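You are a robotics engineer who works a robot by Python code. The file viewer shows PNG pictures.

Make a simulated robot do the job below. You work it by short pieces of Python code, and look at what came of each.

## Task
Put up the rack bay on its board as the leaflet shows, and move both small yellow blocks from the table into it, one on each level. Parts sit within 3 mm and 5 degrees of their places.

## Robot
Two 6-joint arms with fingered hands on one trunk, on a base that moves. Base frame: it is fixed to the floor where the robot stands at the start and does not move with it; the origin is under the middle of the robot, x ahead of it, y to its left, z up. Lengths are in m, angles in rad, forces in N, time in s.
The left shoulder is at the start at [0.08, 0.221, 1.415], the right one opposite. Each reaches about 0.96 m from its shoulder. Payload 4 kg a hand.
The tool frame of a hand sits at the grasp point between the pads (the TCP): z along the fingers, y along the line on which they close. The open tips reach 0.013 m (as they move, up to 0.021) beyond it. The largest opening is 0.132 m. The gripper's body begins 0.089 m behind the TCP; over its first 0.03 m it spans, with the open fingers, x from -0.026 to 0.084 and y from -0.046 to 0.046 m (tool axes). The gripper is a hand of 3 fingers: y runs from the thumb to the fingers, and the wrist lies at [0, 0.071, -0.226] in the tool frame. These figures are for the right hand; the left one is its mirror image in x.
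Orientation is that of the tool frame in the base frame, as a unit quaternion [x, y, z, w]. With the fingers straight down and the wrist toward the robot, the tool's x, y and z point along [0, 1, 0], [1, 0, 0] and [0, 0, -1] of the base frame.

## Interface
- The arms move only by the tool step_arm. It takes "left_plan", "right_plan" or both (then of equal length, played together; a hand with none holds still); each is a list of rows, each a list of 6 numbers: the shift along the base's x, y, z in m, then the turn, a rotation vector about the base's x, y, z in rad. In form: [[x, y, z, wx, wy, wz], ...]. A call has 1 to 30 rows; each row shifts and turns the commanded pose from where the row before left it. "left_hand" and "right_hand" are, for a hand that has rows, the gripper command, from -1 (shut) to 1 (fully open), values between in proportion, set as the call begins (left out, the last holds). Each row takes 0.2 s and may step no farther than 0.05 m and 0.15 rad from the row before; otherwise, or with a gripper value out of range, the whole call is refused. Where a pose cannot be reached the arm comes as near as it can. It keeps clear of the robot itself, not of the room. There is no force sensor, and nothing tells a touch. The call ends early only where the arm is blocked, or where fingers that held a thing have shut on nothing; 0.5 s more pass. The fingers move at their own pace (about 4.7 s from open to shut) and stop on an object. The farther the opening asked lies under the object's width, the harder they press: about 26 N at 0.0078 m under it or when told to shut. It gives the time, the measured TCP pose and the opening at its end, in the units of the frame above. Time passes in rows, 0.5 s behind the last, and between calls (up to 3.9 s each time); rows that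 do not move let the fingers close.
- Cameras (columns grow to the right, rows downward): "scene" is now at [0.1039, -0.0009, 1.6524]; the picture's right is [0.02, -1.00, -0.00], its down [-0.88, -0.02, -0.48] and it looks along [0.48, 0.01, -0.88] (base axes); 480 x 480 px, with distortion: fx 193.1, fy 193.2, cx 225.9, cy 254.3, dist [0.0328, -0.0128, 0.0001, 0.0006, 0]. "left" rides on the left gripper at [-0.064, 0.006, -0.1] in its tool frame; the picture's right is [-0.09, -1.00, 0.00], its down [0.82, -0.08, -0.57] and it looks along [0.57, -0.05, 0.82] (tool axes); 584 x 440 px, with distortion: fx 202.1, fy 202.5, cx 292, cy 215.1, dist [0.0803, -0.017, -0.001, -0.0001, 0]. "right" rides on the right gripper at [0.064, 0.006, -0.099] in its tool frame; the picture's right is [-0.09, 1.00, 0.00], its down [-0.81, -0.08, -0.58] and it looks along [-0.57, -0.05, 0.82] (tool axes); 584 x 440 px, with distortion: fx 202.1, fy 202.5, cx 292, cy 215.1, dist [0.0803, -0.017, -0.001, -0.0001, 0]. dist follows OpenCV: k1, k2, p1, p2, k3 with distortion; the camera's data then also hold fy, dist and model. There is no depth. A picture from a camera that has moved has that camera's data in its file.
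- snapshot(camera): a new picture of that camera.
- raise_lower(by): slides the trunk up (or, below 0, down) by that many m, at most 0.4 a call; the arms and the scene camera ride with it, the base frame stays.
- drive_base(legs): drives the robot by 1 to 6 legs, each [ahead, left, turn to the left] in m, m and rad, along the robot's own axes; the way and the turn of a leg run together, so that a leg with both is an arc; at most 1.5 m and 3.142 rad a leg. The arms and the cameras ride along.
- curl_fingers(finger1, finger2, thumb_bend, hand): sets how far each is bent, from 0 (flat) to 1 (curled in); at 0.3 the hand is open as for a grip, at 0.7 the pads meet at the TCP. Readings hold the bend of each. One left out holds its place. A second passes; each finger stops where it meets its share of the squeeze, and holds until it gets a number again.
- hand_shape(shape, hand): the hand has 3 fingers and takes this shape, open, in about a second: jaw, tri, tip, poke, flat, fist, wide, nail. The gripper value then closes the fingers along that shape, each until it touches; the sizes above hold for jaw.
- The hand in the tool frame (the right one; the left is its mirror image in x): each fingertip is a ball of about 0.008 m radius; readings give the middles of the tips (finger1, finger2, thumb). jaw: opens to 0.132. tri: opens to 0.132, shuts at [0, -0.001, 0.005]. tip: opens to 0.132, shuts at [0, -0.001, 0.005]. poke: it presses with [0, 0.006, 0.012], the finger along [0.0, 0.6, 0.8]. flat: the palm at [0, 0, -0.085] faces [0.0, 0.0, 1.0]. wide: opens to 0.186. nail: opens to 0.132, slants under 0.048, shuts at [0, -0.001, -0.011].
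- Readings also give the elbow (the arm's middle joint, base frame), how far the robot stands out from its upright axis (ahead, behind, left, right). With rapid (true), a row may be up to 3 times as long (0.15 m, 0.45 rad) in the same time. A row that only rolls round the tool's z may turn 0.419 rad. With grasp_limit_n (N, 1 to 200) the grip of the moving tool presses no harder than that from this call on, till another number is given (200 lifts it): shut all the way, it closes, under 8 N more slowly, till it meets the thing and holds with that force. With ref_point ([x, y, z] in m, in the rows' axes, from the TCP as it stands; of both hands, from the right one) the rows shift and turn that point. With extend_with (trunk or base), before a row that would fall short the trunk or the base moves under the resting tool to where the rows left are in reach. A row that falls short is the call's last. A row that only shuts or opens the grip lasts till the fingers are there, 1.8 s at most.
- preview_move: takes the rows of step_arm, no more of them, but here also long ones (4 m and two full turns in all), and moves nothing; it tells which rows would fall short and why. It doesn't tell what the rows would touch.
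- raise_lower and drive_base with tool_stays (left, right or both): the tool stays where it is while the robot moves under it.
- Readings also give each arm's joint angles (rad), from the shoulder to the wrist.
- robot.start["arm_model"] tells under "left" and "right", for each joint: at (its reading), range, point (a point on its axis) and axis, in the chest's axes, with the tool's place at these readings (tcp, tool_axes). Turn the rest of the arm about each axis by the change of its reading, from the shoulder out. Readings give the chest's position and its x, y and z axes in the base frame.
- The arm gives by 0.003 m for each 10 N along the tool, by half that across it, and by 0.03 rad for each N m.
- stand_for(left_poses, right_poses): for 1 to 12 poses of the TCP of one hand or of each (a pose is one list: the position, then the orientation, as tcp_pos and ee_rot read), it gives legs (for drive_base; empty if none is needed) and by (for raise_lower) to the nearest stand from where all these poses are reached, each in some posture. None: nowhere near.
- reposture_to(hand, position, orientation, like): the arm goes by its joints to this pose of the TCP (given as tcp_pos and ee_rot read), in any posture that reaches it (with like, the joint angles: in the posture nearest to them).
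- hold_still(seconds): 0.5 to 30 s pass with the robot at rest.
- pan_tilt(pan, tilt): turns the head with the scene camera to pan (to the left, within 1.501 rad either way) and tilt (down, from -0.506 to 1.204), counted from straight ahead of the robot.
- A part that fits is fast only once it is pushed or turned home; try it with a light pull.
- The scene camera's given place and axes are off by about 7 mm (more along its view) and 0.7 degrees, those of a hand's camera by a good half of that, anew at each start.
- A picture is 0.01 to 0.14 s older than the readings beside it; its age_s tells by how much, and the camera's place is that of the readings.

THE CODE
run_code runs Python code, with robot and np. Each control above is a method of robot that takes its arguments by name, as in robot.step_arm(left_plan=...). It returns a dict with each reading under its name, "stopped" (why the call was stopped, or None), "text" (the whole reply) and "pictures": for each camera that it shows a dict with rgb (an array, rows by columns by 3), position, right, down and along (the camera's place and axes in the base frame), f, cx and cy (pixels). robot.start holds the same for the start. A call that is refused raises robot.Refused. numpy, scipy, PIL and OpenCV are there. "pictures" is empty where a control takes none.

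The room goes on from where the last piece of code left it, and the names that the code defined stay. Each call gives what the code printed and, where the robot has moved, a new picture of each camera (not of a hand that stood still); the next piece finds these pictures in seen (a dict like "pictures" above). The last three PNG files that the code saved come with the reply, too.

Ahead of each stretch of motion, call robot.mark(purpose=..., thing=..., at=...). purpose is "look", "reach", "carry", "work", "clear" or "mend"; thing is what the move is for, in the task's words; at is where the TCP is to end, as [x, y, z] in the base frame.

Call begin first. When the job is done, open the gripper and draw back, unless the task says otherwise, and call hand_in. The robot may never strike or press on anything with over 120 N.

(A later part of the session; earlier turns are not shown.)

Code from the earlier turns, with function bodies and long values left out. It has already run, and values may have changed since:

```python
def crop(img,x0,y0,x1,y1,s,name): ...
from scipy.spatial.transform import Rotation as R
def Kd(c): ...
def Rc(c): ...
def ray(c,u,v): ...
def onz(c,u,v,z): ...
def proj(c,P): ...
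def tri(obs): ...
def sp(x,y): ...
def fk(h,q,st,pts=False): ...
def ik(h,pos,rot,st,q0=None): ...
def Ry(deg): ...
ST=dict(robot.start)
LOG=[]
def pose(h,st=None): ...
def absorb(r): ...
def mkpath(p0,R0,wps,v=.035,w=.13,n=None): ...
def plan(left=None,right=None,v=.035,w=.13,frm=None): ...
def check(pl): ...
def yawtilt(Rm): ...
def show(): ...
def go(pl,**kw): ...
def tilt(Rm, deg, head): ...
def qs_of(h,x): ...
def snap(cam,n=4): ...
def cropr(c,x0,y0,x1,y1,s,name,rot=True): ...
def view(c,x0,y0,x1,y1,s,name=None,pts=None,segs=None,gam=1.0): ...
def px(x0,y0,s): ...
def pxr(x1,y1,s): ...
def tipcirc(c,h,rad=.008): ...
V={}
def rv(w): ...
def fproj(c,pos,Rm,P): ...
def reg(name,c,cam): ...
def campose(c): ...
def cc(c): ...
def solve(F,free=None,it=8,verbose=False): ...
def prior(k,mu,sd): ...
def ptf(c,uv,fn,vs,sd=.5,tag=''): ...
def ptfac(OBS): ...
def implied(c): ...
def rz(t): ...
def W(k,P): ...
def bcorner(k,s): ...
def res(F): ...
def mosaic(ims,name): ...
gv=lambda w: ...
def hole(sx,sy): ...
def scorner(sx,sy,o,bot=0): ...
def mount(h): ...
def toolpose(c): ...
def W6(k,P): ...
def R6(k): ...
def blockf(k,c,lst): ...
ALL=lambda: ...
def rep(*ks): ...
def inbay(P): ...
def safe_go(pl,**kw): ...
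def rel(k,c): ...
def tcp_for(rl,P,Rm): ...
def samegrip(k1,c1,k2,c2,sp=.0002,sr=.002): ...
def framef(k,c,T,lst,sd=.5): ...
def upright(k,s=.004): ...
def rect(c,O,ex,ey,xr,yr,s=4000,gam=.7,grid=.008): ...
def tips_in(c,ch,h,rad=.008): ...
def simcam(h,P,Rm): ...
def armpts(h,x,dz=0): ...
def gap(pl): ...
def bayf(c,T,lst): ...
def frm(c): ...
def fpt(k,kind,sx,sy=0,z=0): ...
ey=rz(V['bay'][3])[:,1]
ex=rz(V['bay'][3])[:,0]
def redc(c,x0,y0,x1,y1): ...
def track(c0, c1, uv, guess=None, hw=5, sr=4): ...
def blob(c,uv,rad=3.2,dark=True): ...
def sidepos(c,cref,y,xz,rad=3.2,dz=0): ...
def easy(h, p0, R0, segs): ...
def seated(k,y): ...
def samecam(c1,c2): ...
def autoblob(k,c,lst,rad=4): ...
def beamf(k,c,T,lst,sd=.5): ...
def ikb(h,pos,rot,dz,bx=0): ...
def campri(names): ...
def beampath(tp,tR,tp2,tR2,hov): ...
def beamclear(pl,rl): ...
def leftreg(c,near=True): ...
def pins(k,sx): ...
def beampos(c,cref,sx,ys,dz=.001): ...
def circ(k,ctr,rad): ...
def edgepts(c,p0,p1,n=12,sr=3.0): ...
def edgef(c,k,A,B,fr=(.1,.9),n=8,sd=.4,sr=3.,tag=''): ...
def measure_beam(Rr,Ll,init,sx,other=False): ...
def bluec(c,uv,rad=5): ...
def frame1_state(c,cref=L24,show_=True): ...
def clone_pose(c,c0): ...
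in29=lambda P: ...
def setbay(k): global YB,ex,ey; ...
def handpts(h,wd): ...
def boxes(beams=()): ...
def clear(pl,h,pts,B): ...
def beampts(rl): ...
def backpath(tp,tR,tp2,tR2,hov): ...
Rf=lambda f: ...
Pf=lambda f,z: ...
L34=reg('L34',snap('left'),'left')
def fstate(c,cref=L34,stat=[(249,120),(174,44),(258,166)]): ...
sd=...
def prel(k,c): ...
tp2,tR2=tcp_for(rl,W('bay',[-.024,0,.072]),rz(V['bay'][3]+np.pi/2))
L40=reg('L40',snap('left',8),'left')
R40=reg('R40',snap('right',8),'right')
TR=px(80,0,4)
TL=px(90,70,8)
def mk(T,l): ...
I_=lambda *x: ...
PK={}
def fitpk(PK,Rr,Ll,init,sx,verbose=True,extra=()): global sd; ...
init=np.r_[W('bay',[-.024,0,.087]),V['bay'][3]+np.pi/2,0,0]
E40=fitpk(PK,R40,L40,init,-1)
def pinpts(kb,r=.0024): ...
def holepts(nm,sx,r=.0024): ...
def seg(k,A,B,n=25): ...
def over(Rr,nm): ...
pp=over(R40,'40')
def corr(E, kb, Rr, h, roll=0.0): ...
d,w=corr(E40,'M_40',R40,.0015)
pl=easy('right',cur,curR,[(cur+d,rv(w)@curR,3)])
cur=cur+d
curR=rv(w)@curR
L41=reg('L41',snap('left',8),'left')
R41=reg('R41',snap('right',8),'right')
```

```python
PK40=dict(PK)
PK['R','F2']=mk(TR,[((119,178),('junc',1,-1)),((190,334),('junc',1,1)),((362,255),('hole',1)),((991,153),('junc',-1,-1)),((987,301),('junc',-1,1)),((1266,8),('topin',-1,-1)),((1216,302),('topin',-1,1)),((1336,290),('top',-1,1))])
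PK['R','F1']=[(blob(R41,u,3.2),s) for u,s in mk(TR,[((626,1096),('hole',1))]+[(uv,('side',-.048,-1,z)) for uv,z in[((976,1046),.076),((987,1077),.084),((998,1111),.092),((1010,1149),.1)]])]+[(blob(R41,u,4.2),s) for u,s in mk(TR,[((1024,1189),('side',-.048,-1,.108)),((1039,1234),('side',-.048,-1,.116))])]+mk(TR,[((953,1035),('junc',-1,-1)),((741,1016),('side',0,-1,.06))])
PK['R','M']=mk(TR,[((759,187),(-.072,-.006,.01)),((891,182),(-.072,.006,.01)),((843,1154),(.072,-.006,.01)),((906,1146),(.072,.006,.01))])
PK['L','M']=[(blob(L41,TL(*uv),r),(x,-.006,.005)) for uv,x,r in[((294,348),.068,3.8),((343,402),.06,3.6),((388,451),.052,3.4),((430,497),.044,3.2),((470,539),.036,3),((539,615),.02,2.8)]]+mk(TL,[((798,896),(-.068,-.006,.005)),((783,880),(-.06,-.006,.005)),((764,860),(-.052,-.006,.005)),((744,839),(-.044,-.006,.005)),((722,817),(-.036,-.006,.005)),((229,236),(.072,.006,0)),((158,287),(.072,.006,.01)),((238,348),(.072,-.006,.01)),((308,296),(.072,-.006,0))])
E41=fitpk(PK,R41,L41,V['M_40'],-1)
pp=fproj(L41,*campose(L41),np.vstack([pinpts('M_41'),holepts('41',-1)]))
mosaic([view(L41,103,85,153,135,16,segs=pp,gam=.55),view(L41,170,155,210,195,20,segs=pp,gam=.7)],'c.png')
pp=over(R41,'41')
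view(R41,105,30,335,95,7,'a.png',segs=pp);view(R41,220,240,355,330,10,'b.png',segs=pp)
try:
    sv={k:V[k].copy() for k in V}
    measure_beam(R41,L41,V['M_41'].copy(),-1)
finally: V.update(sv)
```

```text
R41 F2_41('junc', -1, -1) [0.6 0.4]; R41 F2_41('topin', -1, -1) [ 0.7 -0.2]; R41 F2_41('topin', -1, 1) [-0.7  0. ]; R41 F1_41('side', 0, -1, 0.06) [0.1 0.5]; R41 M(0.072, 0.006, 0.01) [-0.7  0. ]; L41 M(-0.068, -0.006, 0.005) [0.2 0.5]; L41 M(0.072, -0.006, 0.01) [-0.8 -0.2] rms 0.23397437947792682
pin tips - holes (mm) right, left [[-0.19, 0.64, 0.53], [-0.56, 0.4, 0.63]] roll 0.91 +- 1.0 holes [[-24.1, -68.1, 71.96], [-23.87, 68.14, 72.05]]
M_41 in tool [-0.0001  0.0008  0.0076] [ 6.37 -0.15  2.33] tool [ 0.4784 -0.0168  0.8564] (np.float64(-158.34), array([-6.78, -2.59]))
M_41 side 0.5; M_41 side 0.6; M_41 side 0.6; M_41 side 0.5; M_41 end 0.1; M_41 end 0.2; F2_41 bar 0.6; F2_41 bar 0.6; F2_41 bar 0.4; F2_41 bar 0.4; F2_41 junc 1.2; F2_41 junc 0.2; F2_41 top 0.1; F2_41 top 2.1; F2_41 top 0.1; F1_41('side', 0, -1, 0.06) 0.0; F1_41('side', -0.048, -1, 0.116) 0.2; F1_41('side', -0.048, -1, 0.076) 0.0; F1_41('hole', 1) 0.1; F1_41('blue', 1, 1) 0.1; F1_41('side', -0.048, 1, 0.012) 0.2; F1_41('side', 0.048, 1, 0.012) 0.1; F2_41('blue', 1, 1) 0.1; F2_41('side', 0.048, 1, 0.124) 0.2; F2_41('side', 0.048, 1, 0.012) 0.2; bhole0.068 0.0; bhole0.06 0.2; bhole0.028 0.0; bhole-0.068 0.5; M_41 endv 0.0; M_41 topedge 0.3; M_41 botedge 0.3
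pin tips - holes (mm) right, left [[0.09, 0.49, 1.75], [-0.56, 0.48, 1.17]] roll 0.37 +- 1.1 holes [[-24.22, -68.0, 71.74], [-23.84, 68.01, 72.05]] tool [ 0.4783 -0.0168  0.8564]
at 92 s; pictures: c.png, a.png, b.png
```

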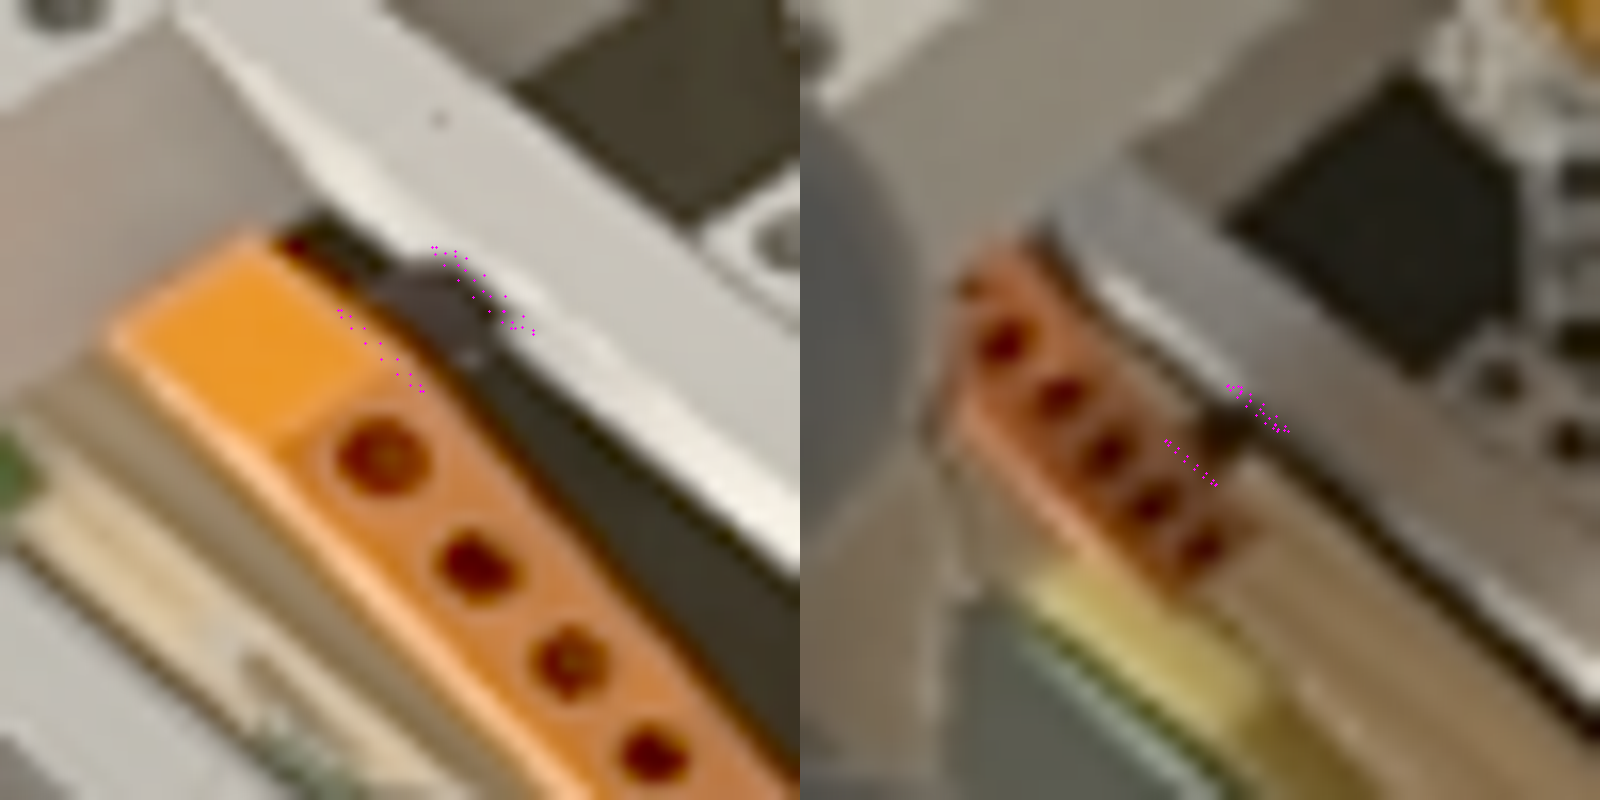

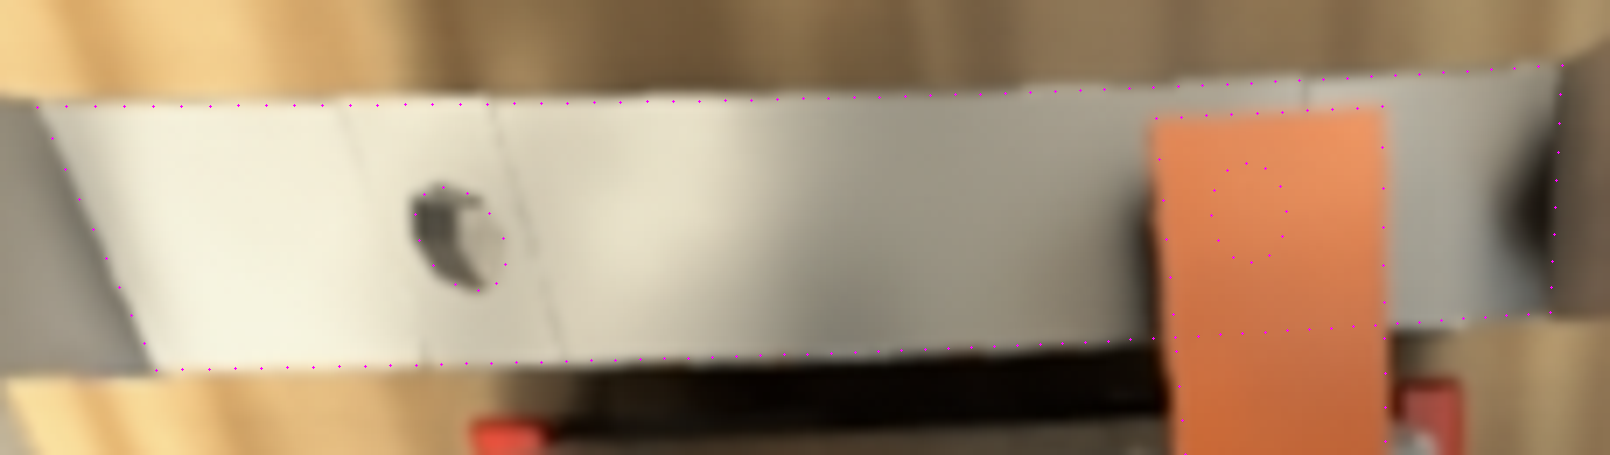

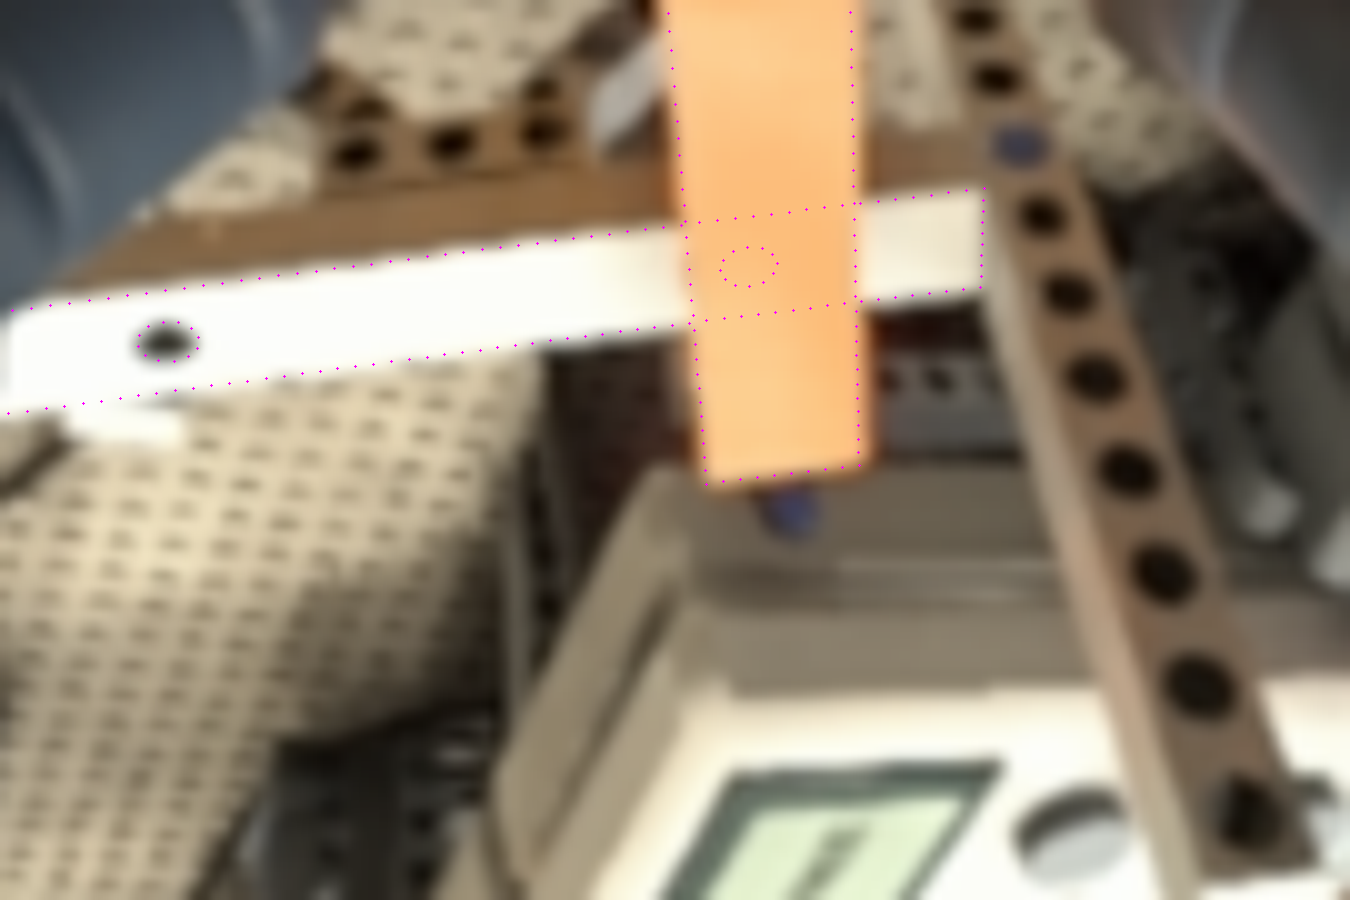

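```python
d=.00033*ex-.0005*ey;w=np.array([0,0,-.003])
absorb(robot.step_arm(right_plan=[list(map(float,np.r_[d,w]))]));cur=cur+d;curR=rv(w)@curR;show()
L42=reg('L42',snap('left',8),'left');R42=reg('R42',snap('right',8),'right')
def trackpk(PK,R0,L0_,R1_,L1_,guess=None,sr=4):
    out={};msg=[]
    for (c,o),l in PK.items():
        a,b=(R0,R1_) if c=='R' else (L0_,L1_);out[c,o]=[];ds=[]
        for u,s in l:
            g=u if guess is None else guess(c,o,u,s)
            u2,m=track(a,b,u,g,hw=4,sr=sr)
            if m>.85: out[c,o].append((u2,s));ds.append(u2-u)
        msg.append('%s%s %d/%d %s'%(c,o,len(ds),len(l),np.median(ds,0).round(2) if ds else ''))
    print(' | '.join(msg));return out
PK41=dict(PK);PK42=trackpk(PK41,R41,L41,R42,L42,sr=3)
E42=fitpk(PK42,R42,L42,V['M_41'],-1)
```

```text
left [0.6143 0.1667 0.8475] (np.float64(-162.13), array([-14.76, -41.15])) 0.1208 [0.34, 0.34, 0.34]
right [ 0.4789 -0.0162  0.8571] (np.float64(-158.27), array([-6.65, -2.68])) 0.0104 [0.68, 0.68, 0.67]
t 92.1 stopped None chest [0.1708, 0.0005, 1.514]
RF2 8/8 [ 0.12 -0.25] | RF1 9/9 [0. 0.] | RM 4/4 [-0.06 -0.06] | LF1 8/8 [0. 0.] | LF2 6/6 [0. 0.] | LM 15/15 [0. 0.]
R42 F2_42('junc', -1, -1) [0.4 0.6]; R42 F2_42('topin', -1, -1) [ 0.8 -0.5]; R42 F2_42('topin', -1, 1) [-0.7  0.5]; R42 F1_42('side', 0, -1, 0.06) [0.1 0.5]; R42 M(0.072, 0.006, 0.01) [-0.7 -0. ]; L42 M(-0.068, -0.006, 0.005) [0.2 0.5]; L42 M(0.072, -0.006, 0.01) [-0.9 -0.2] rms 0.25520027097706366
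pin tips - holes (mm) right, left [[-0.06, 0.67, 0.56], [-0.49, 0.41, 0.63]] roll 0.71 +- 1.0 holes [[-24.11, -68.09, 71.95], [-23.87, 68.17, 72.06]]
M_42 in tool [-0.      0.0007  0.0076] [ 6.59 -0.16  2.31] tool [ 0.4784 -0.0167  0.8564] (np.float64(-158.34), array([-6.79, -2.61]))
at 92 s; pictures: scene
```

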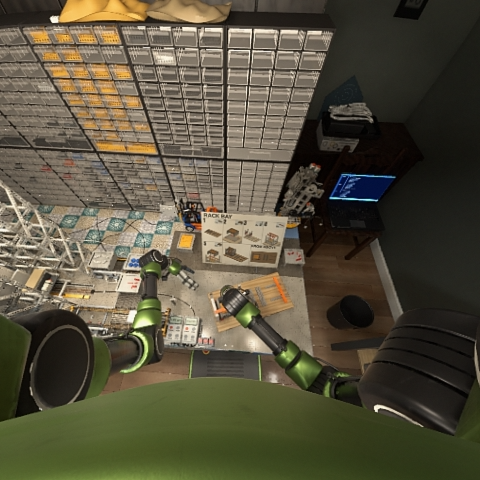

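```python
absorb(robot.hold_still(seconds=.5));show()
L43=reg('L43',snap('left',8),'left');R43=reg('R43',snap('right',8),'right')
PK43=trackpk(PK41,R41,L41,R43,L43,sr=4)
E43=fitpk(PK43,R43,L43,V['M_41'],-1)
```

```text
left [0.6143 0.1667 0.8475] (np.float64(-162.13), array([-14.76, -41.15])) 0.1208 [0.34, 0.34, 0.34]
right [ 0.4789 -0.0162  0.8571] (np.float64(-158.27), array([-6.65, -2.68])) 0.0104 [0.68, 0.68, 0.67]
t 92.6 stopped None chest [0.1708, 0.0005, 1.514]
RF2 8/8 [ 0.12 -0.19] | RF1 9/9 [0.12 0.  ] | RM 4/4 [-0.06  0.  ] | LF1 8/8 [0. 0.] | LF2 6/6 [0. 0.] | LM 15/15 [0. 0.]
R43 F2_43('hole', 1) [0.3 0.5]; R43 F2_43('junc', -1, -1) [0.5 0.6]; R43 F2_43('topin', -1, -1) [ 0.7 -0.4]; R43 F2_43('topin', -1, 1) [-0.7  0.3]; R43 F1_43('side', 0, -1, 0.06) [-0.   0.5]; R43 M(0.072, 0.006, 0.01) [-0.6 -0. ]; L43 M(-0.068, -0.006, 0.005) [0.2 0.5]; L43 M(0.072, 0.006, 0.01) [-0.5  0. ]; L43 M(0.072, -0.006, 0.01) [-0.9 -0.2] rms 0.2454229256377376
pin tips - holes (mm) right, left [[-0.08, 0.68, 0.56], [-0.5, 0.41, 0.66]] roll 0.82 +- 1.0 holes [[-24.1, -68.09, 71.95], [-23.87, 68.18, 72.06]]
M_43 in tool [-0.      0.0008  0.0076] [ 6.45 -0.15  2.3 ] tool [ 0.4784 -0.0167  0.8564] (np.float64(-158.35), array([-6.78, -2.58]))
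at 93 s; pictures: scene
```

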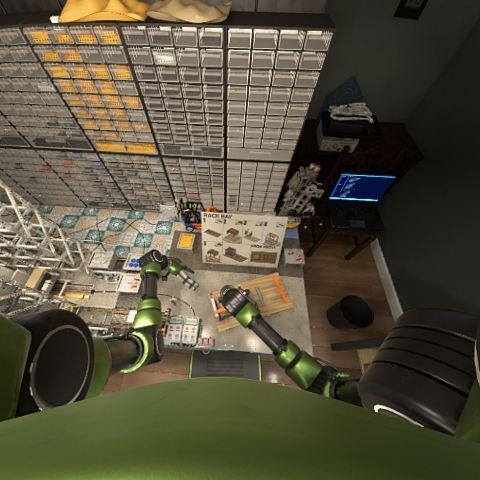

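```python
r=absorb(robot.step_arm(right_plan=[[0,0,-.00105,0,0,0]]));cur=cur+[0,0,-.00105];show()
L44=reg('L44',snap('left',8),'left');R44=reg('R44',snap('right',8),'right')
PK44=trackpk(PK41,R41,L41,R44,L44,sr=6)
E44=fitpk(PK44,R44,L44,V['M_41'],-1)
pp=fproj(L44,*campose(L44),np.vstack([pinpts('M_44'),holepts('44',-1)]))
mosaic([view(L44,103,85,153,135,16,gam=.55),view(L44,170,155,210,195,20,gam=.7)],'c.png')
```

```text
left [0.6143 0.1667 0.8475] (np.float64(-162.13), array([-14.76, -41.15])) 0.1208 [0.34, 0.34, 0.34]
right [ 0.4787 -0.0161  0.8567] (np.float64(-158.27), array([-6.65, -2.68])) 0.0105 [0.68, 0.68, 0.67]
t 93.2 stopped None chest [0.1708, 0.0005, 1.514]
RF2 8/8 [ 0.   -0.75] | RF1 9/9 [0.12 0.25] | RM 4/4 [-0.19  0.06] | LF1 8/8 [0. 0.] | LF2 6/6 [0. 0.] | LM 15/15 [ 0.12 -0.38]
R44 F2_44('hole', 1) [0.2 0.6]; R44 F2_44('junc', -1, -1) [0.8 0.3]; R44 F2_44('junc', -1, 1) [-0.7 -0.1]; R44 F2_44('topin', -1, -1) [ 1.3 -1.5]; R44 F2_44('topin', -1, 1) [-1.2  0.4]; R44 F1_44('side', 0, -1, 0.06) [0.  0.6]; R44 M(0.072, 0.006, 0.01) [-0.6 -0. ]; L44 M(0.06, -0.006, 0.005) [-5.4 -6.3]; L44 M(0.072, 0.006, 0.01) [-0.5  0. ]; L44 M(0.072, -0.006, 0.01) [-0.7 -0.1] rms 0.8937522814672862
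pin tips - holes (mm) right, left [[-0.27, 0.8, 0.24], [-0.65, 0.56, 0.27]] roll 1.42 +- 1.0 holes [[-24.08, -68.05, 71.93], [-23.91, 68.19, 72.07]]
M_44 in tool [-0.      0.0008  0.0076] [ 5.88 -0.2   2.3 ] tool [ 0.4783 -0.0166  0.8561] (np.float64(-158.35), array([-6.78, -2.64]))
at 93 s; pictures: scene, c.png
```

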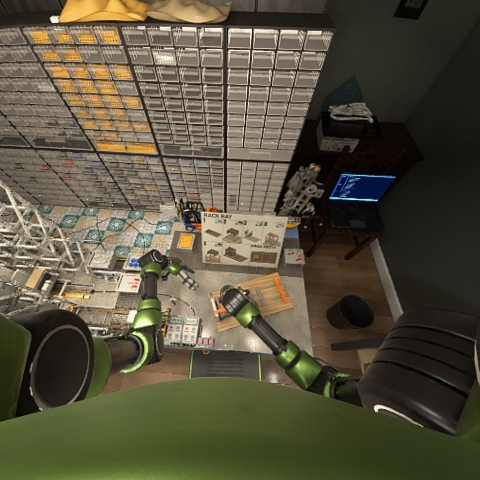

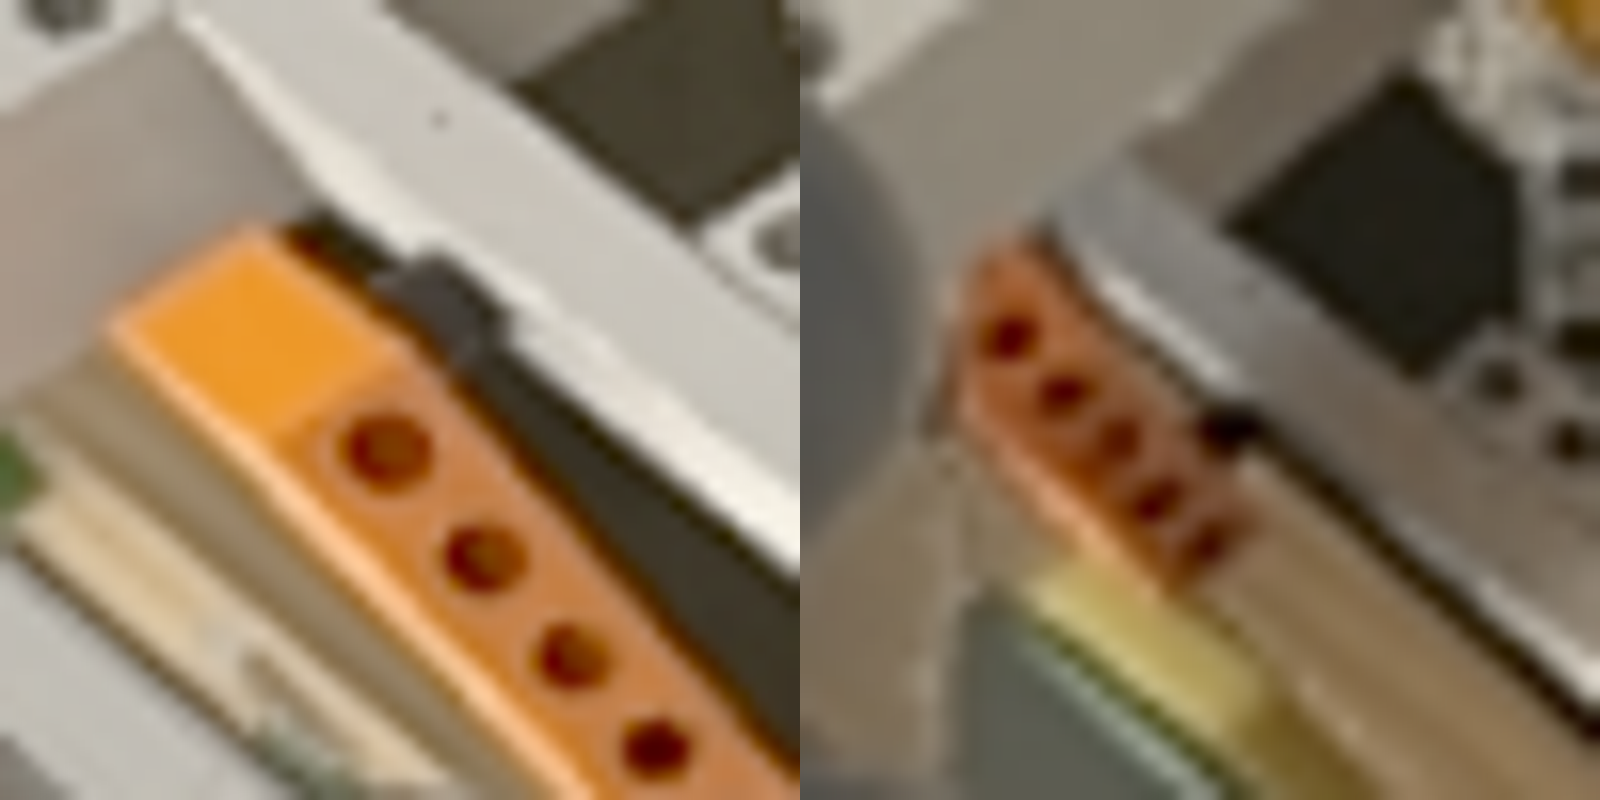

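```python
print(r['text'])
print(LOG[-1].keys())
np.set_printoptions(precision=4,suppress=True,linewidth=200)
key=[k for k in LOG[-1] if 'joint' in k and 'right' in k];print(key)
for l in LOG:
    if l['time_s']>30: print(l['time_s'],l['right_tcp_pos'],np.round(l[key[0]],4),l['right_gripper_width'],l['chest position'])
```

```text
time_s: 93.2
left_tcp_pos: [0.6143, 0.1667, 0.8475]
left_ee_rot: [0.787, -0.452, 0.074, 0.414]
left_gripper_width: 0.1208
left_shape: jaw
left_bend: [0.34, 0.34, 0.34]
left_fingertips: [[-0.0125, 0.0676, 0.0061], [0.012, 0.0679, 0.0059], [-0.0001, -0.0694, 0.004]]
left_joint angles: [0.237, 0.035, 0.0, 1.333, 0.504, -1.192, -2.81]
left_elbow: [0.3027, 0.2345, 1.1405]
right_tcp_pos: [0.4787, -0.0161, 0.8567]
right_ee_rot: [0.826, -0.56, -0.035, 0.052]
right_gripper_width: 0.0105
right_shape: jaw
right_bend: [0.68, 0.68, 0.67]
right_fingertips: [[0.0117, 0.0116, 0.0045], [-0.0117, 0.0112, 0.0046], [0.0, -0.0111, 0.0025]]
right_joint angles: [-0.785, -0.297, 0.0, 1.815, -0.26, -1.0, -2.649]
right_elbow: [0.1969, -0.2748, 1.1472]
right joints allow a turn about the tool's z of: [1.745, -0.175]
trunk travel left (down, up): [-0.767, 0.073]
robot x, y, heading: [0.1673, 0.003, 0.005]
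stands out: [0.526, 0.29, 0.373, 0.344]
chest position: [0.1708, 0.0005, 1.514]
chest axes: [[1.0, 0.0015, -0.0013], [-0.0015, 1.0, -0.0003], [0.0013, 0.0003, 1.0]]
head pan, tilt: [0.024, 1.072]
dict_keys(['stopped', 'text', 'time_s', 'left_tcp_pos', 'left_ee_rot', 'left_gripper_width', 'left_shape', 'left_bend', 'left_fingertips', 'left_joint angles', 'left_elbow', 'right_tcp_pos', 'right_ee_rot', 'right_gripper_width', 'right_shape', 'right_bend', 'right_fingertips', 'right_joint angles', 'right_elbow', 'trunk travel left (down, up)', 'robot x, y, heading', 'stands out', 'chest position', 'chest axes', 'head pan, tilt', "left joints allow a turn about the tool's z of", "right joints allow a turn about the tool's z of", 'left hand out of reach, approached as far as the arm can'])
['right_joint angles', "right joints allow a turn about the tool's z of"]
31.0 [0.4779, 0.0507, 0.8425] [-0.707  0.335  0.     1.203 -0.6   -1.77  -1.243] 0.009 [0.0045, 0.0012, 1.4642]
31.8 [0.48, 0.0516, 0.8417] [-0.707  0.339  0.     1.19  -0.599 -1.759 -1.236] 0.0097 [0.0027, 0.0022, 1.4642]
32.6 [0.4802, 0.0502, 0.8433] [-0.707  0.337  0.     1.199 -0.599 -1.768 -1.241] 0.0102 [0.0043, 0.0006, 1.4642]
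33.9 [0.4809, 0.0505, 0.8437] [-0.707  0.335  0.     1.203 -0.6   -1.77  -1.243] 0.0264 [0.0041, 0.0004, 1.4644]
37.1 [0.5607, -0.179, 0.8418] [-0.19   0.244  0.     1.333 -0.604 -1.491 -1.693] 0.0268 [0.0047, 0.0016, 1.4647]
38.5 [0.5605, -0.1789, 0.8416] [-0.19   0.244  0.     1.333 -0.604 -1.491 -1.693] 0.009 [0.0048, 0.0016, 1.4647]
40.8 [0.5244, -0.0777, 0.8549] [-0.419  0.227  0.     1.395 -0.607 -1.651 -1.534] 0.009 [0.0047, 0.0018, 1.4647]
42.1 [0.5255, -0.0799, 0.8415] [-0.403  0.23   0.     1.354 -0.585 -1.618 -1.52 ] 0.0094 [0.0046, 0.0019, 1.4647]
42.9 [0.5257, -0.0779, 0.8386] [-0.408  0.234  0.     1.342 -0.586 -1.611 -1.51 ] 0.0102 [0.0038, 0.0014, 1.4647]
44.0 [0.5241, -0.0779, 0.8407] [-0.408  0.23   0.     1.351 -0.586 -1.62  -1.515] 0.0092 [0.0045, 0.0005, 1.4645]
45.3 [0.5245, -0.0787, 0.8425] [-0.408  0.23   0.     1.354 -0.586 -1.621 -1.518] 0.024 [0.004, 0.0001, 1.4646]
47.8 [0.5795, -0.2371, 0.815] [-0.063  0.29   0.     1.189 -0.602 -1.335 -1.749] 0.0248 [0.0041, 0.0001, 1.4654]
51.9 [0.5791, -0.237, 0.8159] [-0.101 -0.18   0.     1.737 -0.599 -1.421 -1.763] 0.0248 [0.1707, 0.0002, 1.4649]
53.1 [0.5809, -0.2377, 0.7794] [-0.099 -0.155  0.     1.611 -0.611 -1.34  -1.698] 0.0248 [0.1709, 0.0002, 1.4649]
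54.5 [0.5807, -0.2378, 0.7794] [-0.099 -0.155  0.     1.611 -0.611 -1.34  -1.698] 0.0113 [0.1709, 0.0002, 1.4649]
58.7 [0.4783, -0.0202, 0.8631] [-0.803 -0.333  0.     2.007 -0.297 -1.131 -2.625] 0.0113 [0.1705, 0.0004, 1.4649]
59.9 [0.4786, -0.02, 0.852] [-0.792 -0.319  0.     1.965 -0.288 -1.121 -2.632] 0.0113 [0.1719, 0.0001, 1.4649]
60.7 [0.4787, -0.0202, 0.8518] [-0.792 -0.321  0.     1.965 -0.286 -1.119 -2.632] 0.0113 [0.1719, 0.0002, 1.4648]
61.5 [0.4773, -0.0223, 0.8519] [-0.794 -0.325  0.     1.97  -0.286 -1.122 -2.632] 0.0113 [0.1723, 0.0001, 1.4648]
62.7 [0.478, -0.02, 0.8641] [-0.794 -0.323  0.     2.002 -0.283 -1.152 -2.641] 0.0114 [0.1724, 0.0002, 1.4648]
64.5 [0.4693, 0.0462, 0.8609] [-0.965 -0.201  0.     1.892 -0.36  -1.222 -2.473] 0.0114 [0.1715, 0.0009, 1.4655]
66.3 [0.4948, -0.007, 0.872] [-0.784 -0.264  0.     1.981 -0.271 -1.192 -2.658] 0.0114 [0.1707, -0.0003, 1.4649]
70.3 [0.5772, -0.2302, 0.778] [-0.089 -0.154  0.     1.613 -0.565 -1.347 -1.721] 0.0112 [0.1712, -0.0006, 1.4649]
71.7 [0.5768, -0.2298, 0.7784] [-0.089 -0.155  0.     1.613 -0.565 -1.349 -1.721] 0.0259 [0.1708, -0.0003, 1.4649]
73.1 [0.5773, -0.2311, 0.8275] [-0.087 -0.154  0.     1.607 -0.565 -1.344 -1.721] 0.0244 [0.1724, 0.0003, 1.5146]
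76.5 [0.4788, 0.0556, 0.8466] [-0.99   0.024  0.     1.47  -0.489 -1.861 -0.972] 0.0244 [0.172, 0.0016, 1.514]
77.8 [0.4783, 0.0549, 0.8425] [-0.99   0.026  0.     1.463 -0.487 -1.854 -0.969] 0.0101 [0.1721, 0.0016, 1.514]
79.2 [0.4801, 0.0534, 0.8402] [-0.984  0.026  0.     1.452 -0.487 -1.84  -0.967] 0.0109 [0.1702, 0.0007, 1.5138]
79.9 [0.4784, 0.0545, 0.8412] [-0.986  0.023  0.     1.461 -0.487 -1.848 -0.97 ] 0.0109 [0.1734, 0.0018, 1.5146]
81.1 [0.4792, 0.0544, 0.843] [-0.986  0.023  0.     1.464 -0.489 -1.854 -0.972] 0.0248 [0.173, 0.0013, 1.5149]
84.2 [0.5782, -0.2312, 0.8005] [-0.113 -0.138  0.     1.508 -0.616 -1.285 -1.641] 0.0248 [0.1719, -0.0, 1.5143]
85.2 [0.5779, -0.2317, 0.7799] [-0.113 -0.12   0.     1.426 -0.63  -1.23  -1.6  ] 0.0248 [0.1718, -0.0, 1.5143]
86.6 [0.5779, -0.2317, 0.7798] [-0.113 -0.12   0.     1.426 -0.632 -1.23  -1.6  ] 0.011 [0.1717, -0.0, 1.5143]
90.7 [0.4809, -0.0178, 0.8649] [-0.761 -0.3    0.     1.843 -0.225 -1.012 -2.683] 0.0104 [0.1708, 0.0005, 1.514]
91.9 [0.4788, -0.0163, 0.8571] [-0.784 -0.297  0.     1.817 -0.26  -1.    -2.651] 0.0104 [0.1708, 0.0005, 1.514]
92.1 [0.4789, -0.0162, 0.8571] [-0.784 -0.297  0.     1.817 -0.26  -1.    -2.651] 0.0104 [0.1708, 0.0005, 1.514]
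92.6 [0.4789, -0.0162, 0.8571] [-0.784 -0.297  0.     1.817 -0.26  -1.    -2.651] 0.0104 [0.1708, 0.0005, 1.514]
93.2 [0.4787, -0.0161, 0.8567] [-0.785 -0.297  0.     1.815 -0.26  -1.    -2.649] 0.0105 [0.1708, 0.0005, 1.514]
at 93 s; pictures: none, as the robot has not moved
```

```python
c44,r44=cur.copy(),curR.copy();c42=c44+[0,0,.00105];c41=c42-d;r41=rv(-w)@r44;c40=tp2+[0,0,.015];r40=tR2
q0=np.array(ST['right_joint angles'])
qs={}
for n_,(p_,R_) in dict(c40=(c40,r40),c41=(c41,r41),c42=(c42,r44),c44=(c44,r44),c44drop=(c41-[0,0,.00105],r41),pre40=(c40+[0,0,.005],r40)).items():
    q,e=ik('right',p_,R_,ST,q0.copy())
    for _ in range(3): q,e=ik('right',p_,R_,ST,q)
    qs[n_]=q;print(n_,q,e)
for a,b in(('pre40','c40'),('c40','c41'),('c41','c42'),('c41','c44'),('c41','c44drop')): print(a,b,(qs[b]-qs[a])*1000)
for t_,n_ in((90.7,'c40'),(91.9,'c41'),(93.2,'c44'),(93.2,'c44drop')):
    l=[l for l in LOG if l['time_s']==t_][-1];print(n_,'meas-cmd',(np.array(l['right_joint angles'])-qs[n_])*1000)
print(robot.preview_move(right_plan=[[0]*6])['text'])
```

```text
c40 [-0.7516 -0.2982  0.      1.8353 -0.2157 -1.0038 -2.6932] 7.193134923480271e-09
c41 [-0.7709 -0.2934 -0.      1.8112 -0.2476 -0.9977 -2.6617] 4.687858808401333e-09
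c42 [-0.7691 -0.293   0.      1.8109 -0.2482 -0.9981 -2.6604] 5.447995114875965e-09
c44 [-0.7691 -0.2926  0.      1.8075 -0.2487 -0.9952 -2.6595] 5.065382239485744e-09
c44drop [-0.7709 -0.2929  0.      1.8078 -0.248  -0.9948 -2.6608] 4.30070267001732e-09
pre40 [-0.7516 -0.3    -0.      1.8514 -0.2137 -1.0177 -2.6968] 7.613295744760814e-09
pre40 c40 [ -0.047    1.8138   0.     -16.0856  -1.9341  13.9346   3.6425]
c40 c41 [-19.2616   4.7911  -0.     -24.079  -31.9033   6.1061  31.4328]
c41 c42 [ 1.7857  0.3538  0.     -0.2822 -0.6813 -0.3742  1.3758]
c41 c44 [ 1.7759  0.811   0.     -3.7356 -1.1636  2.5277  2.2646]
c41 c44drop [-0.0098  0.4574  0.     -3.4534 -0.4814  2.9022  0.8866]
c40 meas-cmd [-9.4018 -1.8112 -0.      7.703  -9.3373 -8.211  10.1598]
c41 meas-cmd [-13.1402  -3.6022   0.       5.782  -12.434   -2.3171  10.7271]
c44 meas-cmd [-15.916   -4.4132  -0.       7.5176 -11.2704  -4.8448  10.4625]
c44drop meas-cmd [-14.1303  -4.0596  -0.       7.2354 -11.9526  -5.2193  11.8404]
every row is in reach
right fingertips at the last pose, as now bent (base frame): [[0.472, -0.032, 0.853], [0.464, -0.009, 0.852], [0.489, -0.012, 0.851]]
at 93 s; pictures: scene
```

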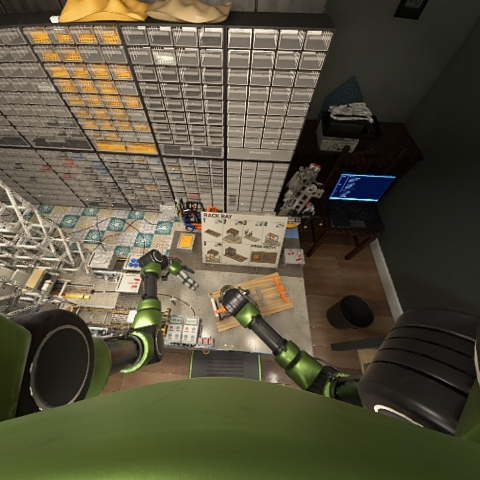

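```python
d=.0002*ex-.0003*ey+[0,0,.003];w=np.array([0,0,-.0013])
rows=[list(map(float,np.r_[d,w])),[0]*6,[0,0,-.0022,0,0,0]]
r=absorb(robot.step_arm(right_plan=rows));cur=cur+np.sum(rows,0)[:3];curR=rv(w)@curR;show();print(ST['right_joint angles'])
L45=reg('L45',snap('left',8),'left');R45=reg('R45',snap('right',8),'right')
PK45=trackpk(PK41,R41,L41,R45,L45,sr=4)
E45=fitpk(PK45,R45,L45,V['M_41'],-1)
mosaic([view(L45,103,85,153,135,16,gam=.55),view(L45,170,155,210,195,20,gam=.7)],'c.png')
pp=over(R45,'45');view(R45,105,0,440,95,5,'a.png',segs=pp)
```

```text
left [0.6143 0.1667 0.8475] (np.float64(-162.13), array([-14.76, -41.15])) 0.1208 [0.34, 0.34, 0.34]
right [ 0.4787 -0.0164  0.8573] (np.float64(-158.27), array([-6.65, -2.68])) 0.0105 [0.68, 0.68, 0.67]
t 94.4 stopped None chest [0.1708, 0.0005, 1.514]
[-0.784, -0.297, 0.0, 1.819, -0.26, -1.002, -2.651]
RF2 8/8 [-0.25  0.  ] | RF1 9/9 [-0.38 -0.12] | RM 4/4 [-0.19  0.  ] | LF1 8/8 [0. 0.] | LF2 6/6 [0. 0.] | LM 15/15 [-0.25  0.  ]
R45 F2_45('hole', 1) [0.2 0.5]; R45 F2_45('junc', -1, -1) [0.6 0.4]; R45 F2_45('topin', -1, -1) [ 0.7 -0.2]; R45 F2_45('top', -1, 1) [-0.5  0. ]; R45 F1_45('side', 0, -1, 0.06) [0.1 0.5]; R45 M(0.072, 0.006, 0.01) [-0.6 -0.1]; L45 M(-0.068, -0.006, 0.005) [0.3 0.5]; L45 M(0.072, 0.006, 0.01) [-0.5  0. ]; L45 M(0.072, -0.006, 0.01) [-0.8 -0.1] rms 0.23618023998257318
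pin tips - holes (mm) right, left [[-0.17, 0.67, 0.55], [-0.69, 0.43, 0.85]] roll 0.78 +- 1.0 holes [[-24.12, -68.11, 71.98], [-23.85, 68.13, 72.04]]
M_45 in tool [-0.      0.0007  0.0076] [ 6.48 -0.19  2.29] tool [ 0.4782 -0.0168  0.8565] (np.float64(-158.32), array([-6.78, -2.56]))
at 94 s; pictures: scene, c.png, a.png
```

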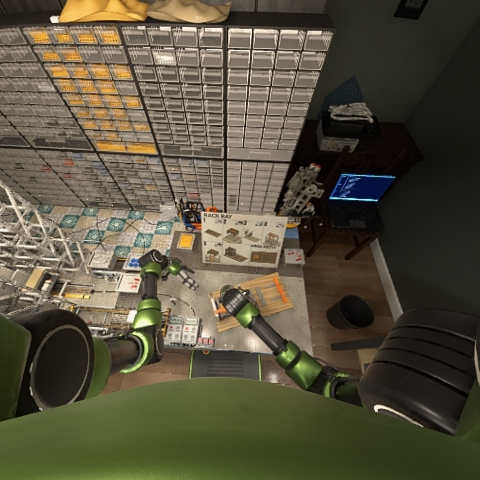

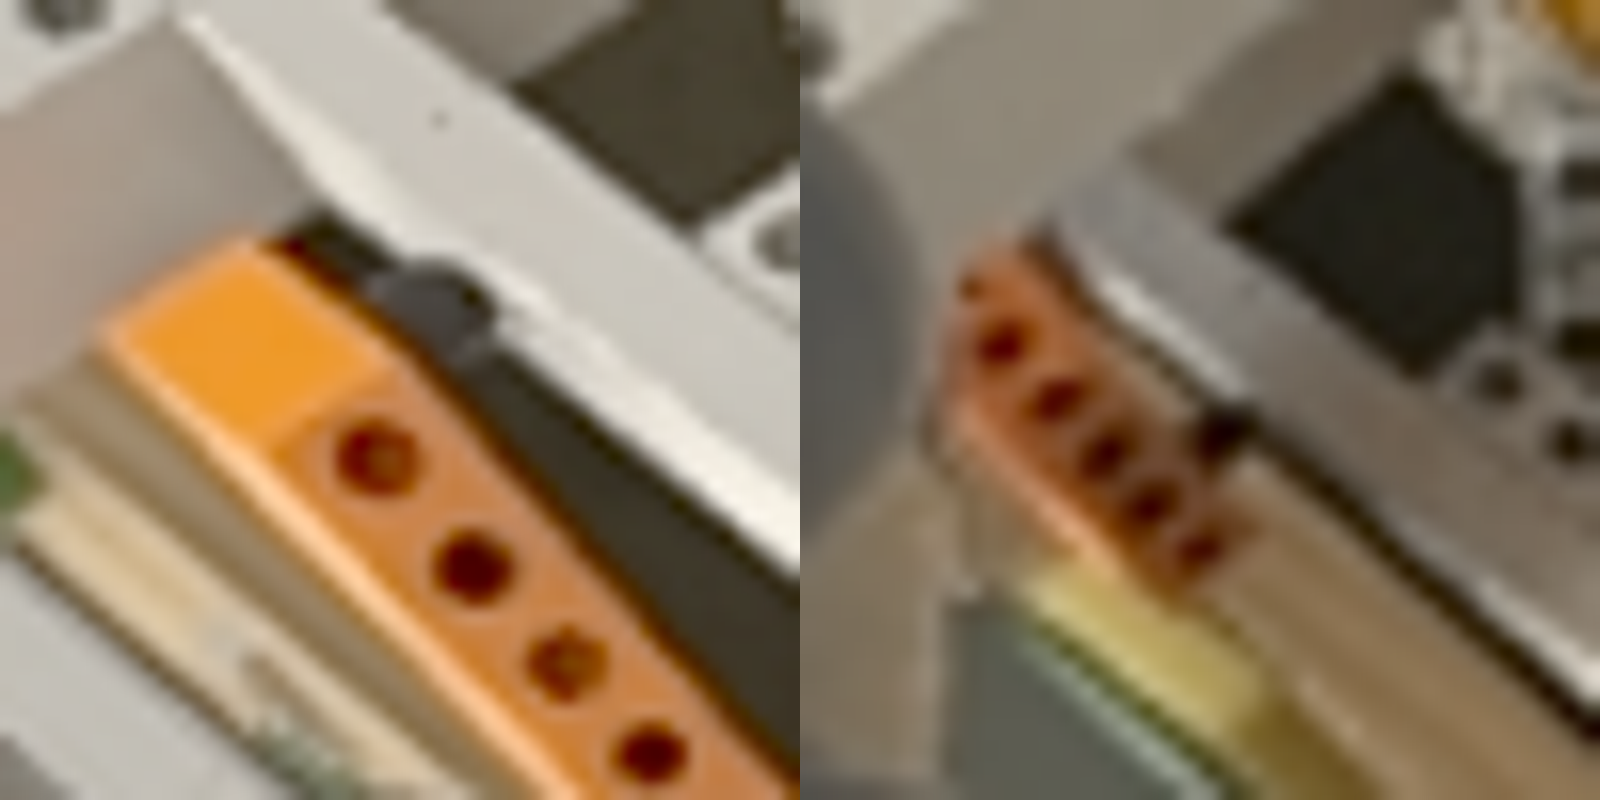

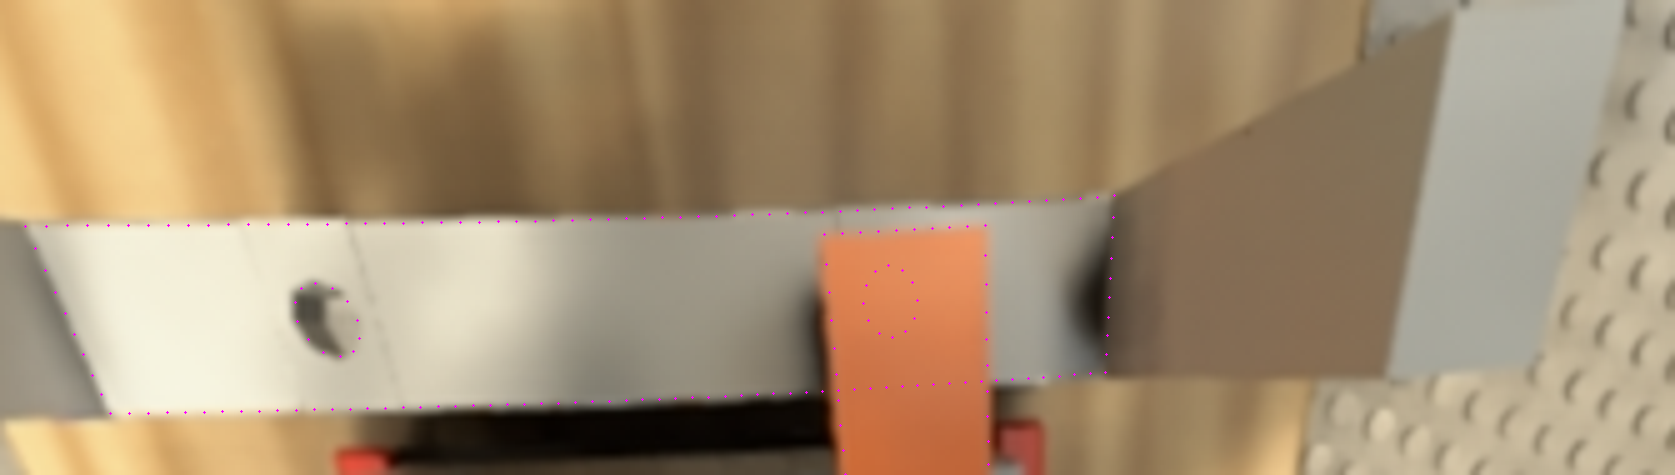

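```python
def jac(h='right'):
    q=np.array(ST[h+'_joint angles'],float);p0,R0=fk(h,q,ST);J=[]
    for i in range(7):
        q2=q.copy();q2[i]+=1e-5;p1,R1_=fk(h,q2,ST);J.append(np.r_[p1-p0,R.from_matrix(R1_@R0.T).as_rotvec()]/1e-5)
    return np.array(J)
J=jac();Rb=rz(V['bay'][3])
for i in range(7): print(i,'right pin',(J[i,:3]+np.cross(J[i,3:],-.068*ey-[0,0,.014]))@Rb,'left pin',(J[i,:3]+np.cross(J[i,3:],.068*ey-[0,0,.014]))@Rb)
NP=[45]
def look(PKr,Rr,Lr,kb,sx,sr=4,verbose=False,guess=None):
    NP[0]+=1;n=str(NP[0]);l=reg('L'+n,snap('left',8),'left');r_=reg('R'+n,snap('right',8),'right');globals()['L'+n]=l;globals()['R'+n]=r_
    print(n,ST['time_s'],ST['right_tcp_pos'],ST['right_joint angles'])
    return fitpk(trackpk(PKr,Rr,Lr,r_,l,sr=sr,guess=guess),r_,l,V[kb],sx,verbose)
def step(rows,**kw):
    global cur,curR
    rows=[list(map(float,x)) for x in rows];r=absorb(robot.step_arm(right_plan=rows,**kw))
    for x in rows: cur=cur+x[:3];curR=rv(x[3:])@curR
    if r['stopped']: print('STOPPED',r['stopped'])
    return r
step([J[0]*.002,[0]*6])
E=look(PK41,R41,L41,'M_41',-1)
```

```text
0 right pin [ 0.0493 -0.2821  0.0007] left pin [ 0.1853 -0.2821  0.0008]
1 right pin [0.604  0.2921 0.2754] left pin [0.6037 0.2921 0.3345]
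2 right pin [ 0.  0. -0.] left pin [-0.  0.  0.]
3 right pin [0.271  0.1317 0.349 ] left pin [0.2707 0.1317 0.408 ]
4 right pin [-0.1102  0.2197 -0.0787] left pin [-0.1036  0.2197  0.0436]
5 right pin [0.2305 0.1173 0.0079] left pin [0.1952 0.1173 0.0665]
6 right pin [-0.061   0.0984 -0.0373] left pin [0.0531 0.0984 0.0367]
46 95.1 [0.4793, -0.0168, 0.8573] [-0.782, -0.295, 0.0, 1.817, -0.262, -1.005, -2.644]
RF2 8/8 [-0.44  1.69] | RF1 9/9 [ 1.   -0.12] | RM 4/4 [-1.06  0.94] | LF1 8/8 [0. 0.] | LF2 6/6 [0. 0.] | LM 14/15 [0.75 0.75]
pin tips - holes (mm) right, left [[-0.33, 0.54, -0.17], [1.09, 0.14, 1.08]] roll 1.35 +- 1.2 holes [[-24.06, -68.33, 72.04], [-23.85, 68.07, 71.99]]
M_46 in tool [-0.0003  0.0003  0.0078] [ 5.99 -0.64  2.58] tool [ 0.4789 -0.0173  0.8566] (np.float64(-158.8), array([-6.84, -2.59]))
at 95 s; pictures: scene
```

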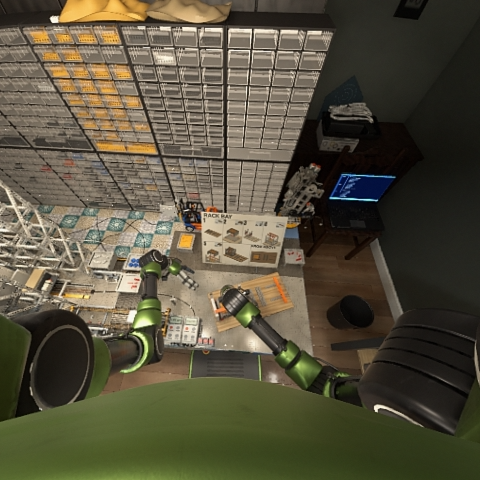

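```python
PK46=trackpk(PK41,R41,L41,R46,L46,sr=4)
for k in PK46:
    d0={s:u for u,s in PK41[k]}
    if k[0]=='R' or k[1]=='M': print(k,[(s,(u-d0[s]).round(2).tolist()) for u,s in PK46[k]])
for u in[(318,186),(270,205),(345,182),(178,250),(408,212),(178,92),(312,86)]: print(u,track(R45,R46,u)[0]-u)
print([ (l['time_s'],l['right_fingertips']) for l in LOG[-4:]])
fitpk(PK46,R46,L46,V['M_41'],-1)
mosaic([view(L46,103,85,153,135,16,gam=.55),view(L46,170,155,210,195,20,gam=.7)],'c.png')
view(R46,105,0,440,95,5,'a.png',segs=over(R46,'46'))
mosaic([view(R45,240,30,340,300,5),view(R46,240,30,340,300,5)],'b.png')
```

```text
RF2 8/8 [-0.44  1.69] | RF1 9/9 [ 1.   -0.12] | RM 4/4 [-1.06  0.94] | LF1 8/8 [0. 0.] | LF2 6/6 [0. 0.] | LM 14/15 [0.75 0.75]
('R', 'F2') [(('junc', 1, -1), [1.12, 3.88]), (('junc', 1, 1), [1.0, 3.0]), (('hole', 1), [0.38, 2.75]), (('junc', -1, -1), [-1.75, 1.75]), (('junc', -1, 1), [-0.25, 0.88]), (('topin', -1, -1), [-4.0, 0.0]), (('topin', -1, 1), [-1.5, 1.62]), (('top', -1, 1), [-0.62, 0.0])]
('R', 'F1') [(('hole', 1), [1.5, 0.5]), (('side', -0.048, -1, 0.076), [1.0, 0.0]), (('side', -0.048, -1, 0.084), [0.75, -0.12]), (('side', -0.048, -1, 0.092), [1.0, -0.12]), (('side', -0.048, -1, 0.1), [0.88, -0.12]), (('side', -0.048, -1, 0.108), [0.75, -0.25]), (('side', -0.048, -1, 0.116), [1.12, -0.25]), (('junc', -1, -1), [0.88, -0.12]), (('side', 0, -1, 0.06), [1.0, 0.25])]
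('R', 'M') [((-0.072, -0.006, 0.01), [-0.12, 1.12]), ((-0.072, 0.006, 0.01), [-1.25, 1.25]), ((0.072, -0.006, 0.01), [-1.0, 0.38]), ((0.072, 0.006, 0.01), [-1.12, 0.75])]
('L', 'M') [((0.068, -0.006, 0.005), [1.5, 1.88]), ((0.06, -0.006, 0.005), [1.38, 1.62]), ((0.052, -0.006, 0.005), [1.25, 1.38]), ((0.044, -0.006, 0.005), [1.12, 1.25]), ((0.036, -0.006, 0.005), [-3.75, -3.88]), ((0.02, -0.006, 0.005), [-3.25, -3.5]), ((-0.068, -0.006, 0.005), [0.38, 0.0]), ((-0.06, -0.006, 0.005), [0.5, -0.12]), ((-0.052, -0.006, 0.005), [0.38, 0.0]), ((-0.044, -0.006, 0.005), [0.5, 0.12]), ((-0.036, -0.006, 0.005), [0.38, 0.25]), ((0.072, 0.006, 0.01), [1.38, 2.25]), ((0.072, -0.006, 0.01), [1.25, 1.88]), ((0.072, -0.006, 0), [1.0, 1.75])]
(318, 186) [-0.625  0.25 ]
(270, 205) [-0.125  0.25 ]
(345, 182) [-0.75   0.125]
(178, 250) [0.125 0.   ]
(408, 212) [-0.625 -0.125]
(178, 92) [0.75  1.875]
(312, 86) [0.    0.375]
[(92.6, [[0.0117, 0.0116, 0.0045], [-0.0117, 0.0112, 0.0046], [0.0, -0.0111, 0.0025]]), (93.2, [[0.0117, 0.0116, 0.0045], [-0.0117, 0.0112, 0.0046], [0.0, -0.0111, 0.0025]]), (94.4, [[0.0117, 0.0116, 0.0045], [-0.0117, 0.0112, 0.0046], [0.0, -0.0111, 0.0025]]), (95.1, [[0.0117, 0.0116, 0.0045], [-0.0117, 0.0112, 0.0046], [-0.0004, -0.0117, 0.0031]])]
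R46 F2_46('junc', -1, -1) [ 1.5 -0.4]; R46 F2_46('topin', -1, -1) [2.9 0.7]; R46 F2_46('topin', -1, 1) [-0.2 -1.1]; R46 F2_46('top', -1, 1) [-0.6  0.1]; R46 F1_46('side', 0, -1, 0.06) [0.1 0.7]; R46 M(0.072, 0.006, 0.01) [-0.6 -0. ]; L46 M(0.036, -0.006, 0.005) [4.8 4.9]; L46 M(0.02, -0.006, 0.005) [4.2 4.2]; L46 M(0.072, 0.006, 0.01) [-0.5 -0.4]; L46 M(0.072, -0.006, 0.01) [-0.6 -0.2] rms 1.0068525965183954
pin tips - holes (mm) right, left [[-0.33, 0.54, -0.17], [1.09, 0.14, 1.08]] roll 1.35 +- 1.2 holes [[-24.06, -68.33, 72.04], [-23.85, 68.07, 71.99]]
M_46 in tool [-0.0003  0.0003  0.0078] [ 5.99 -0.64  2.58] tool [ 0.4789 -0.0173  0.8566] (np.float64(-158.8), array([-6.84, -2.59]))
at 95 s; pictures: c.png, a.png, b.png
```

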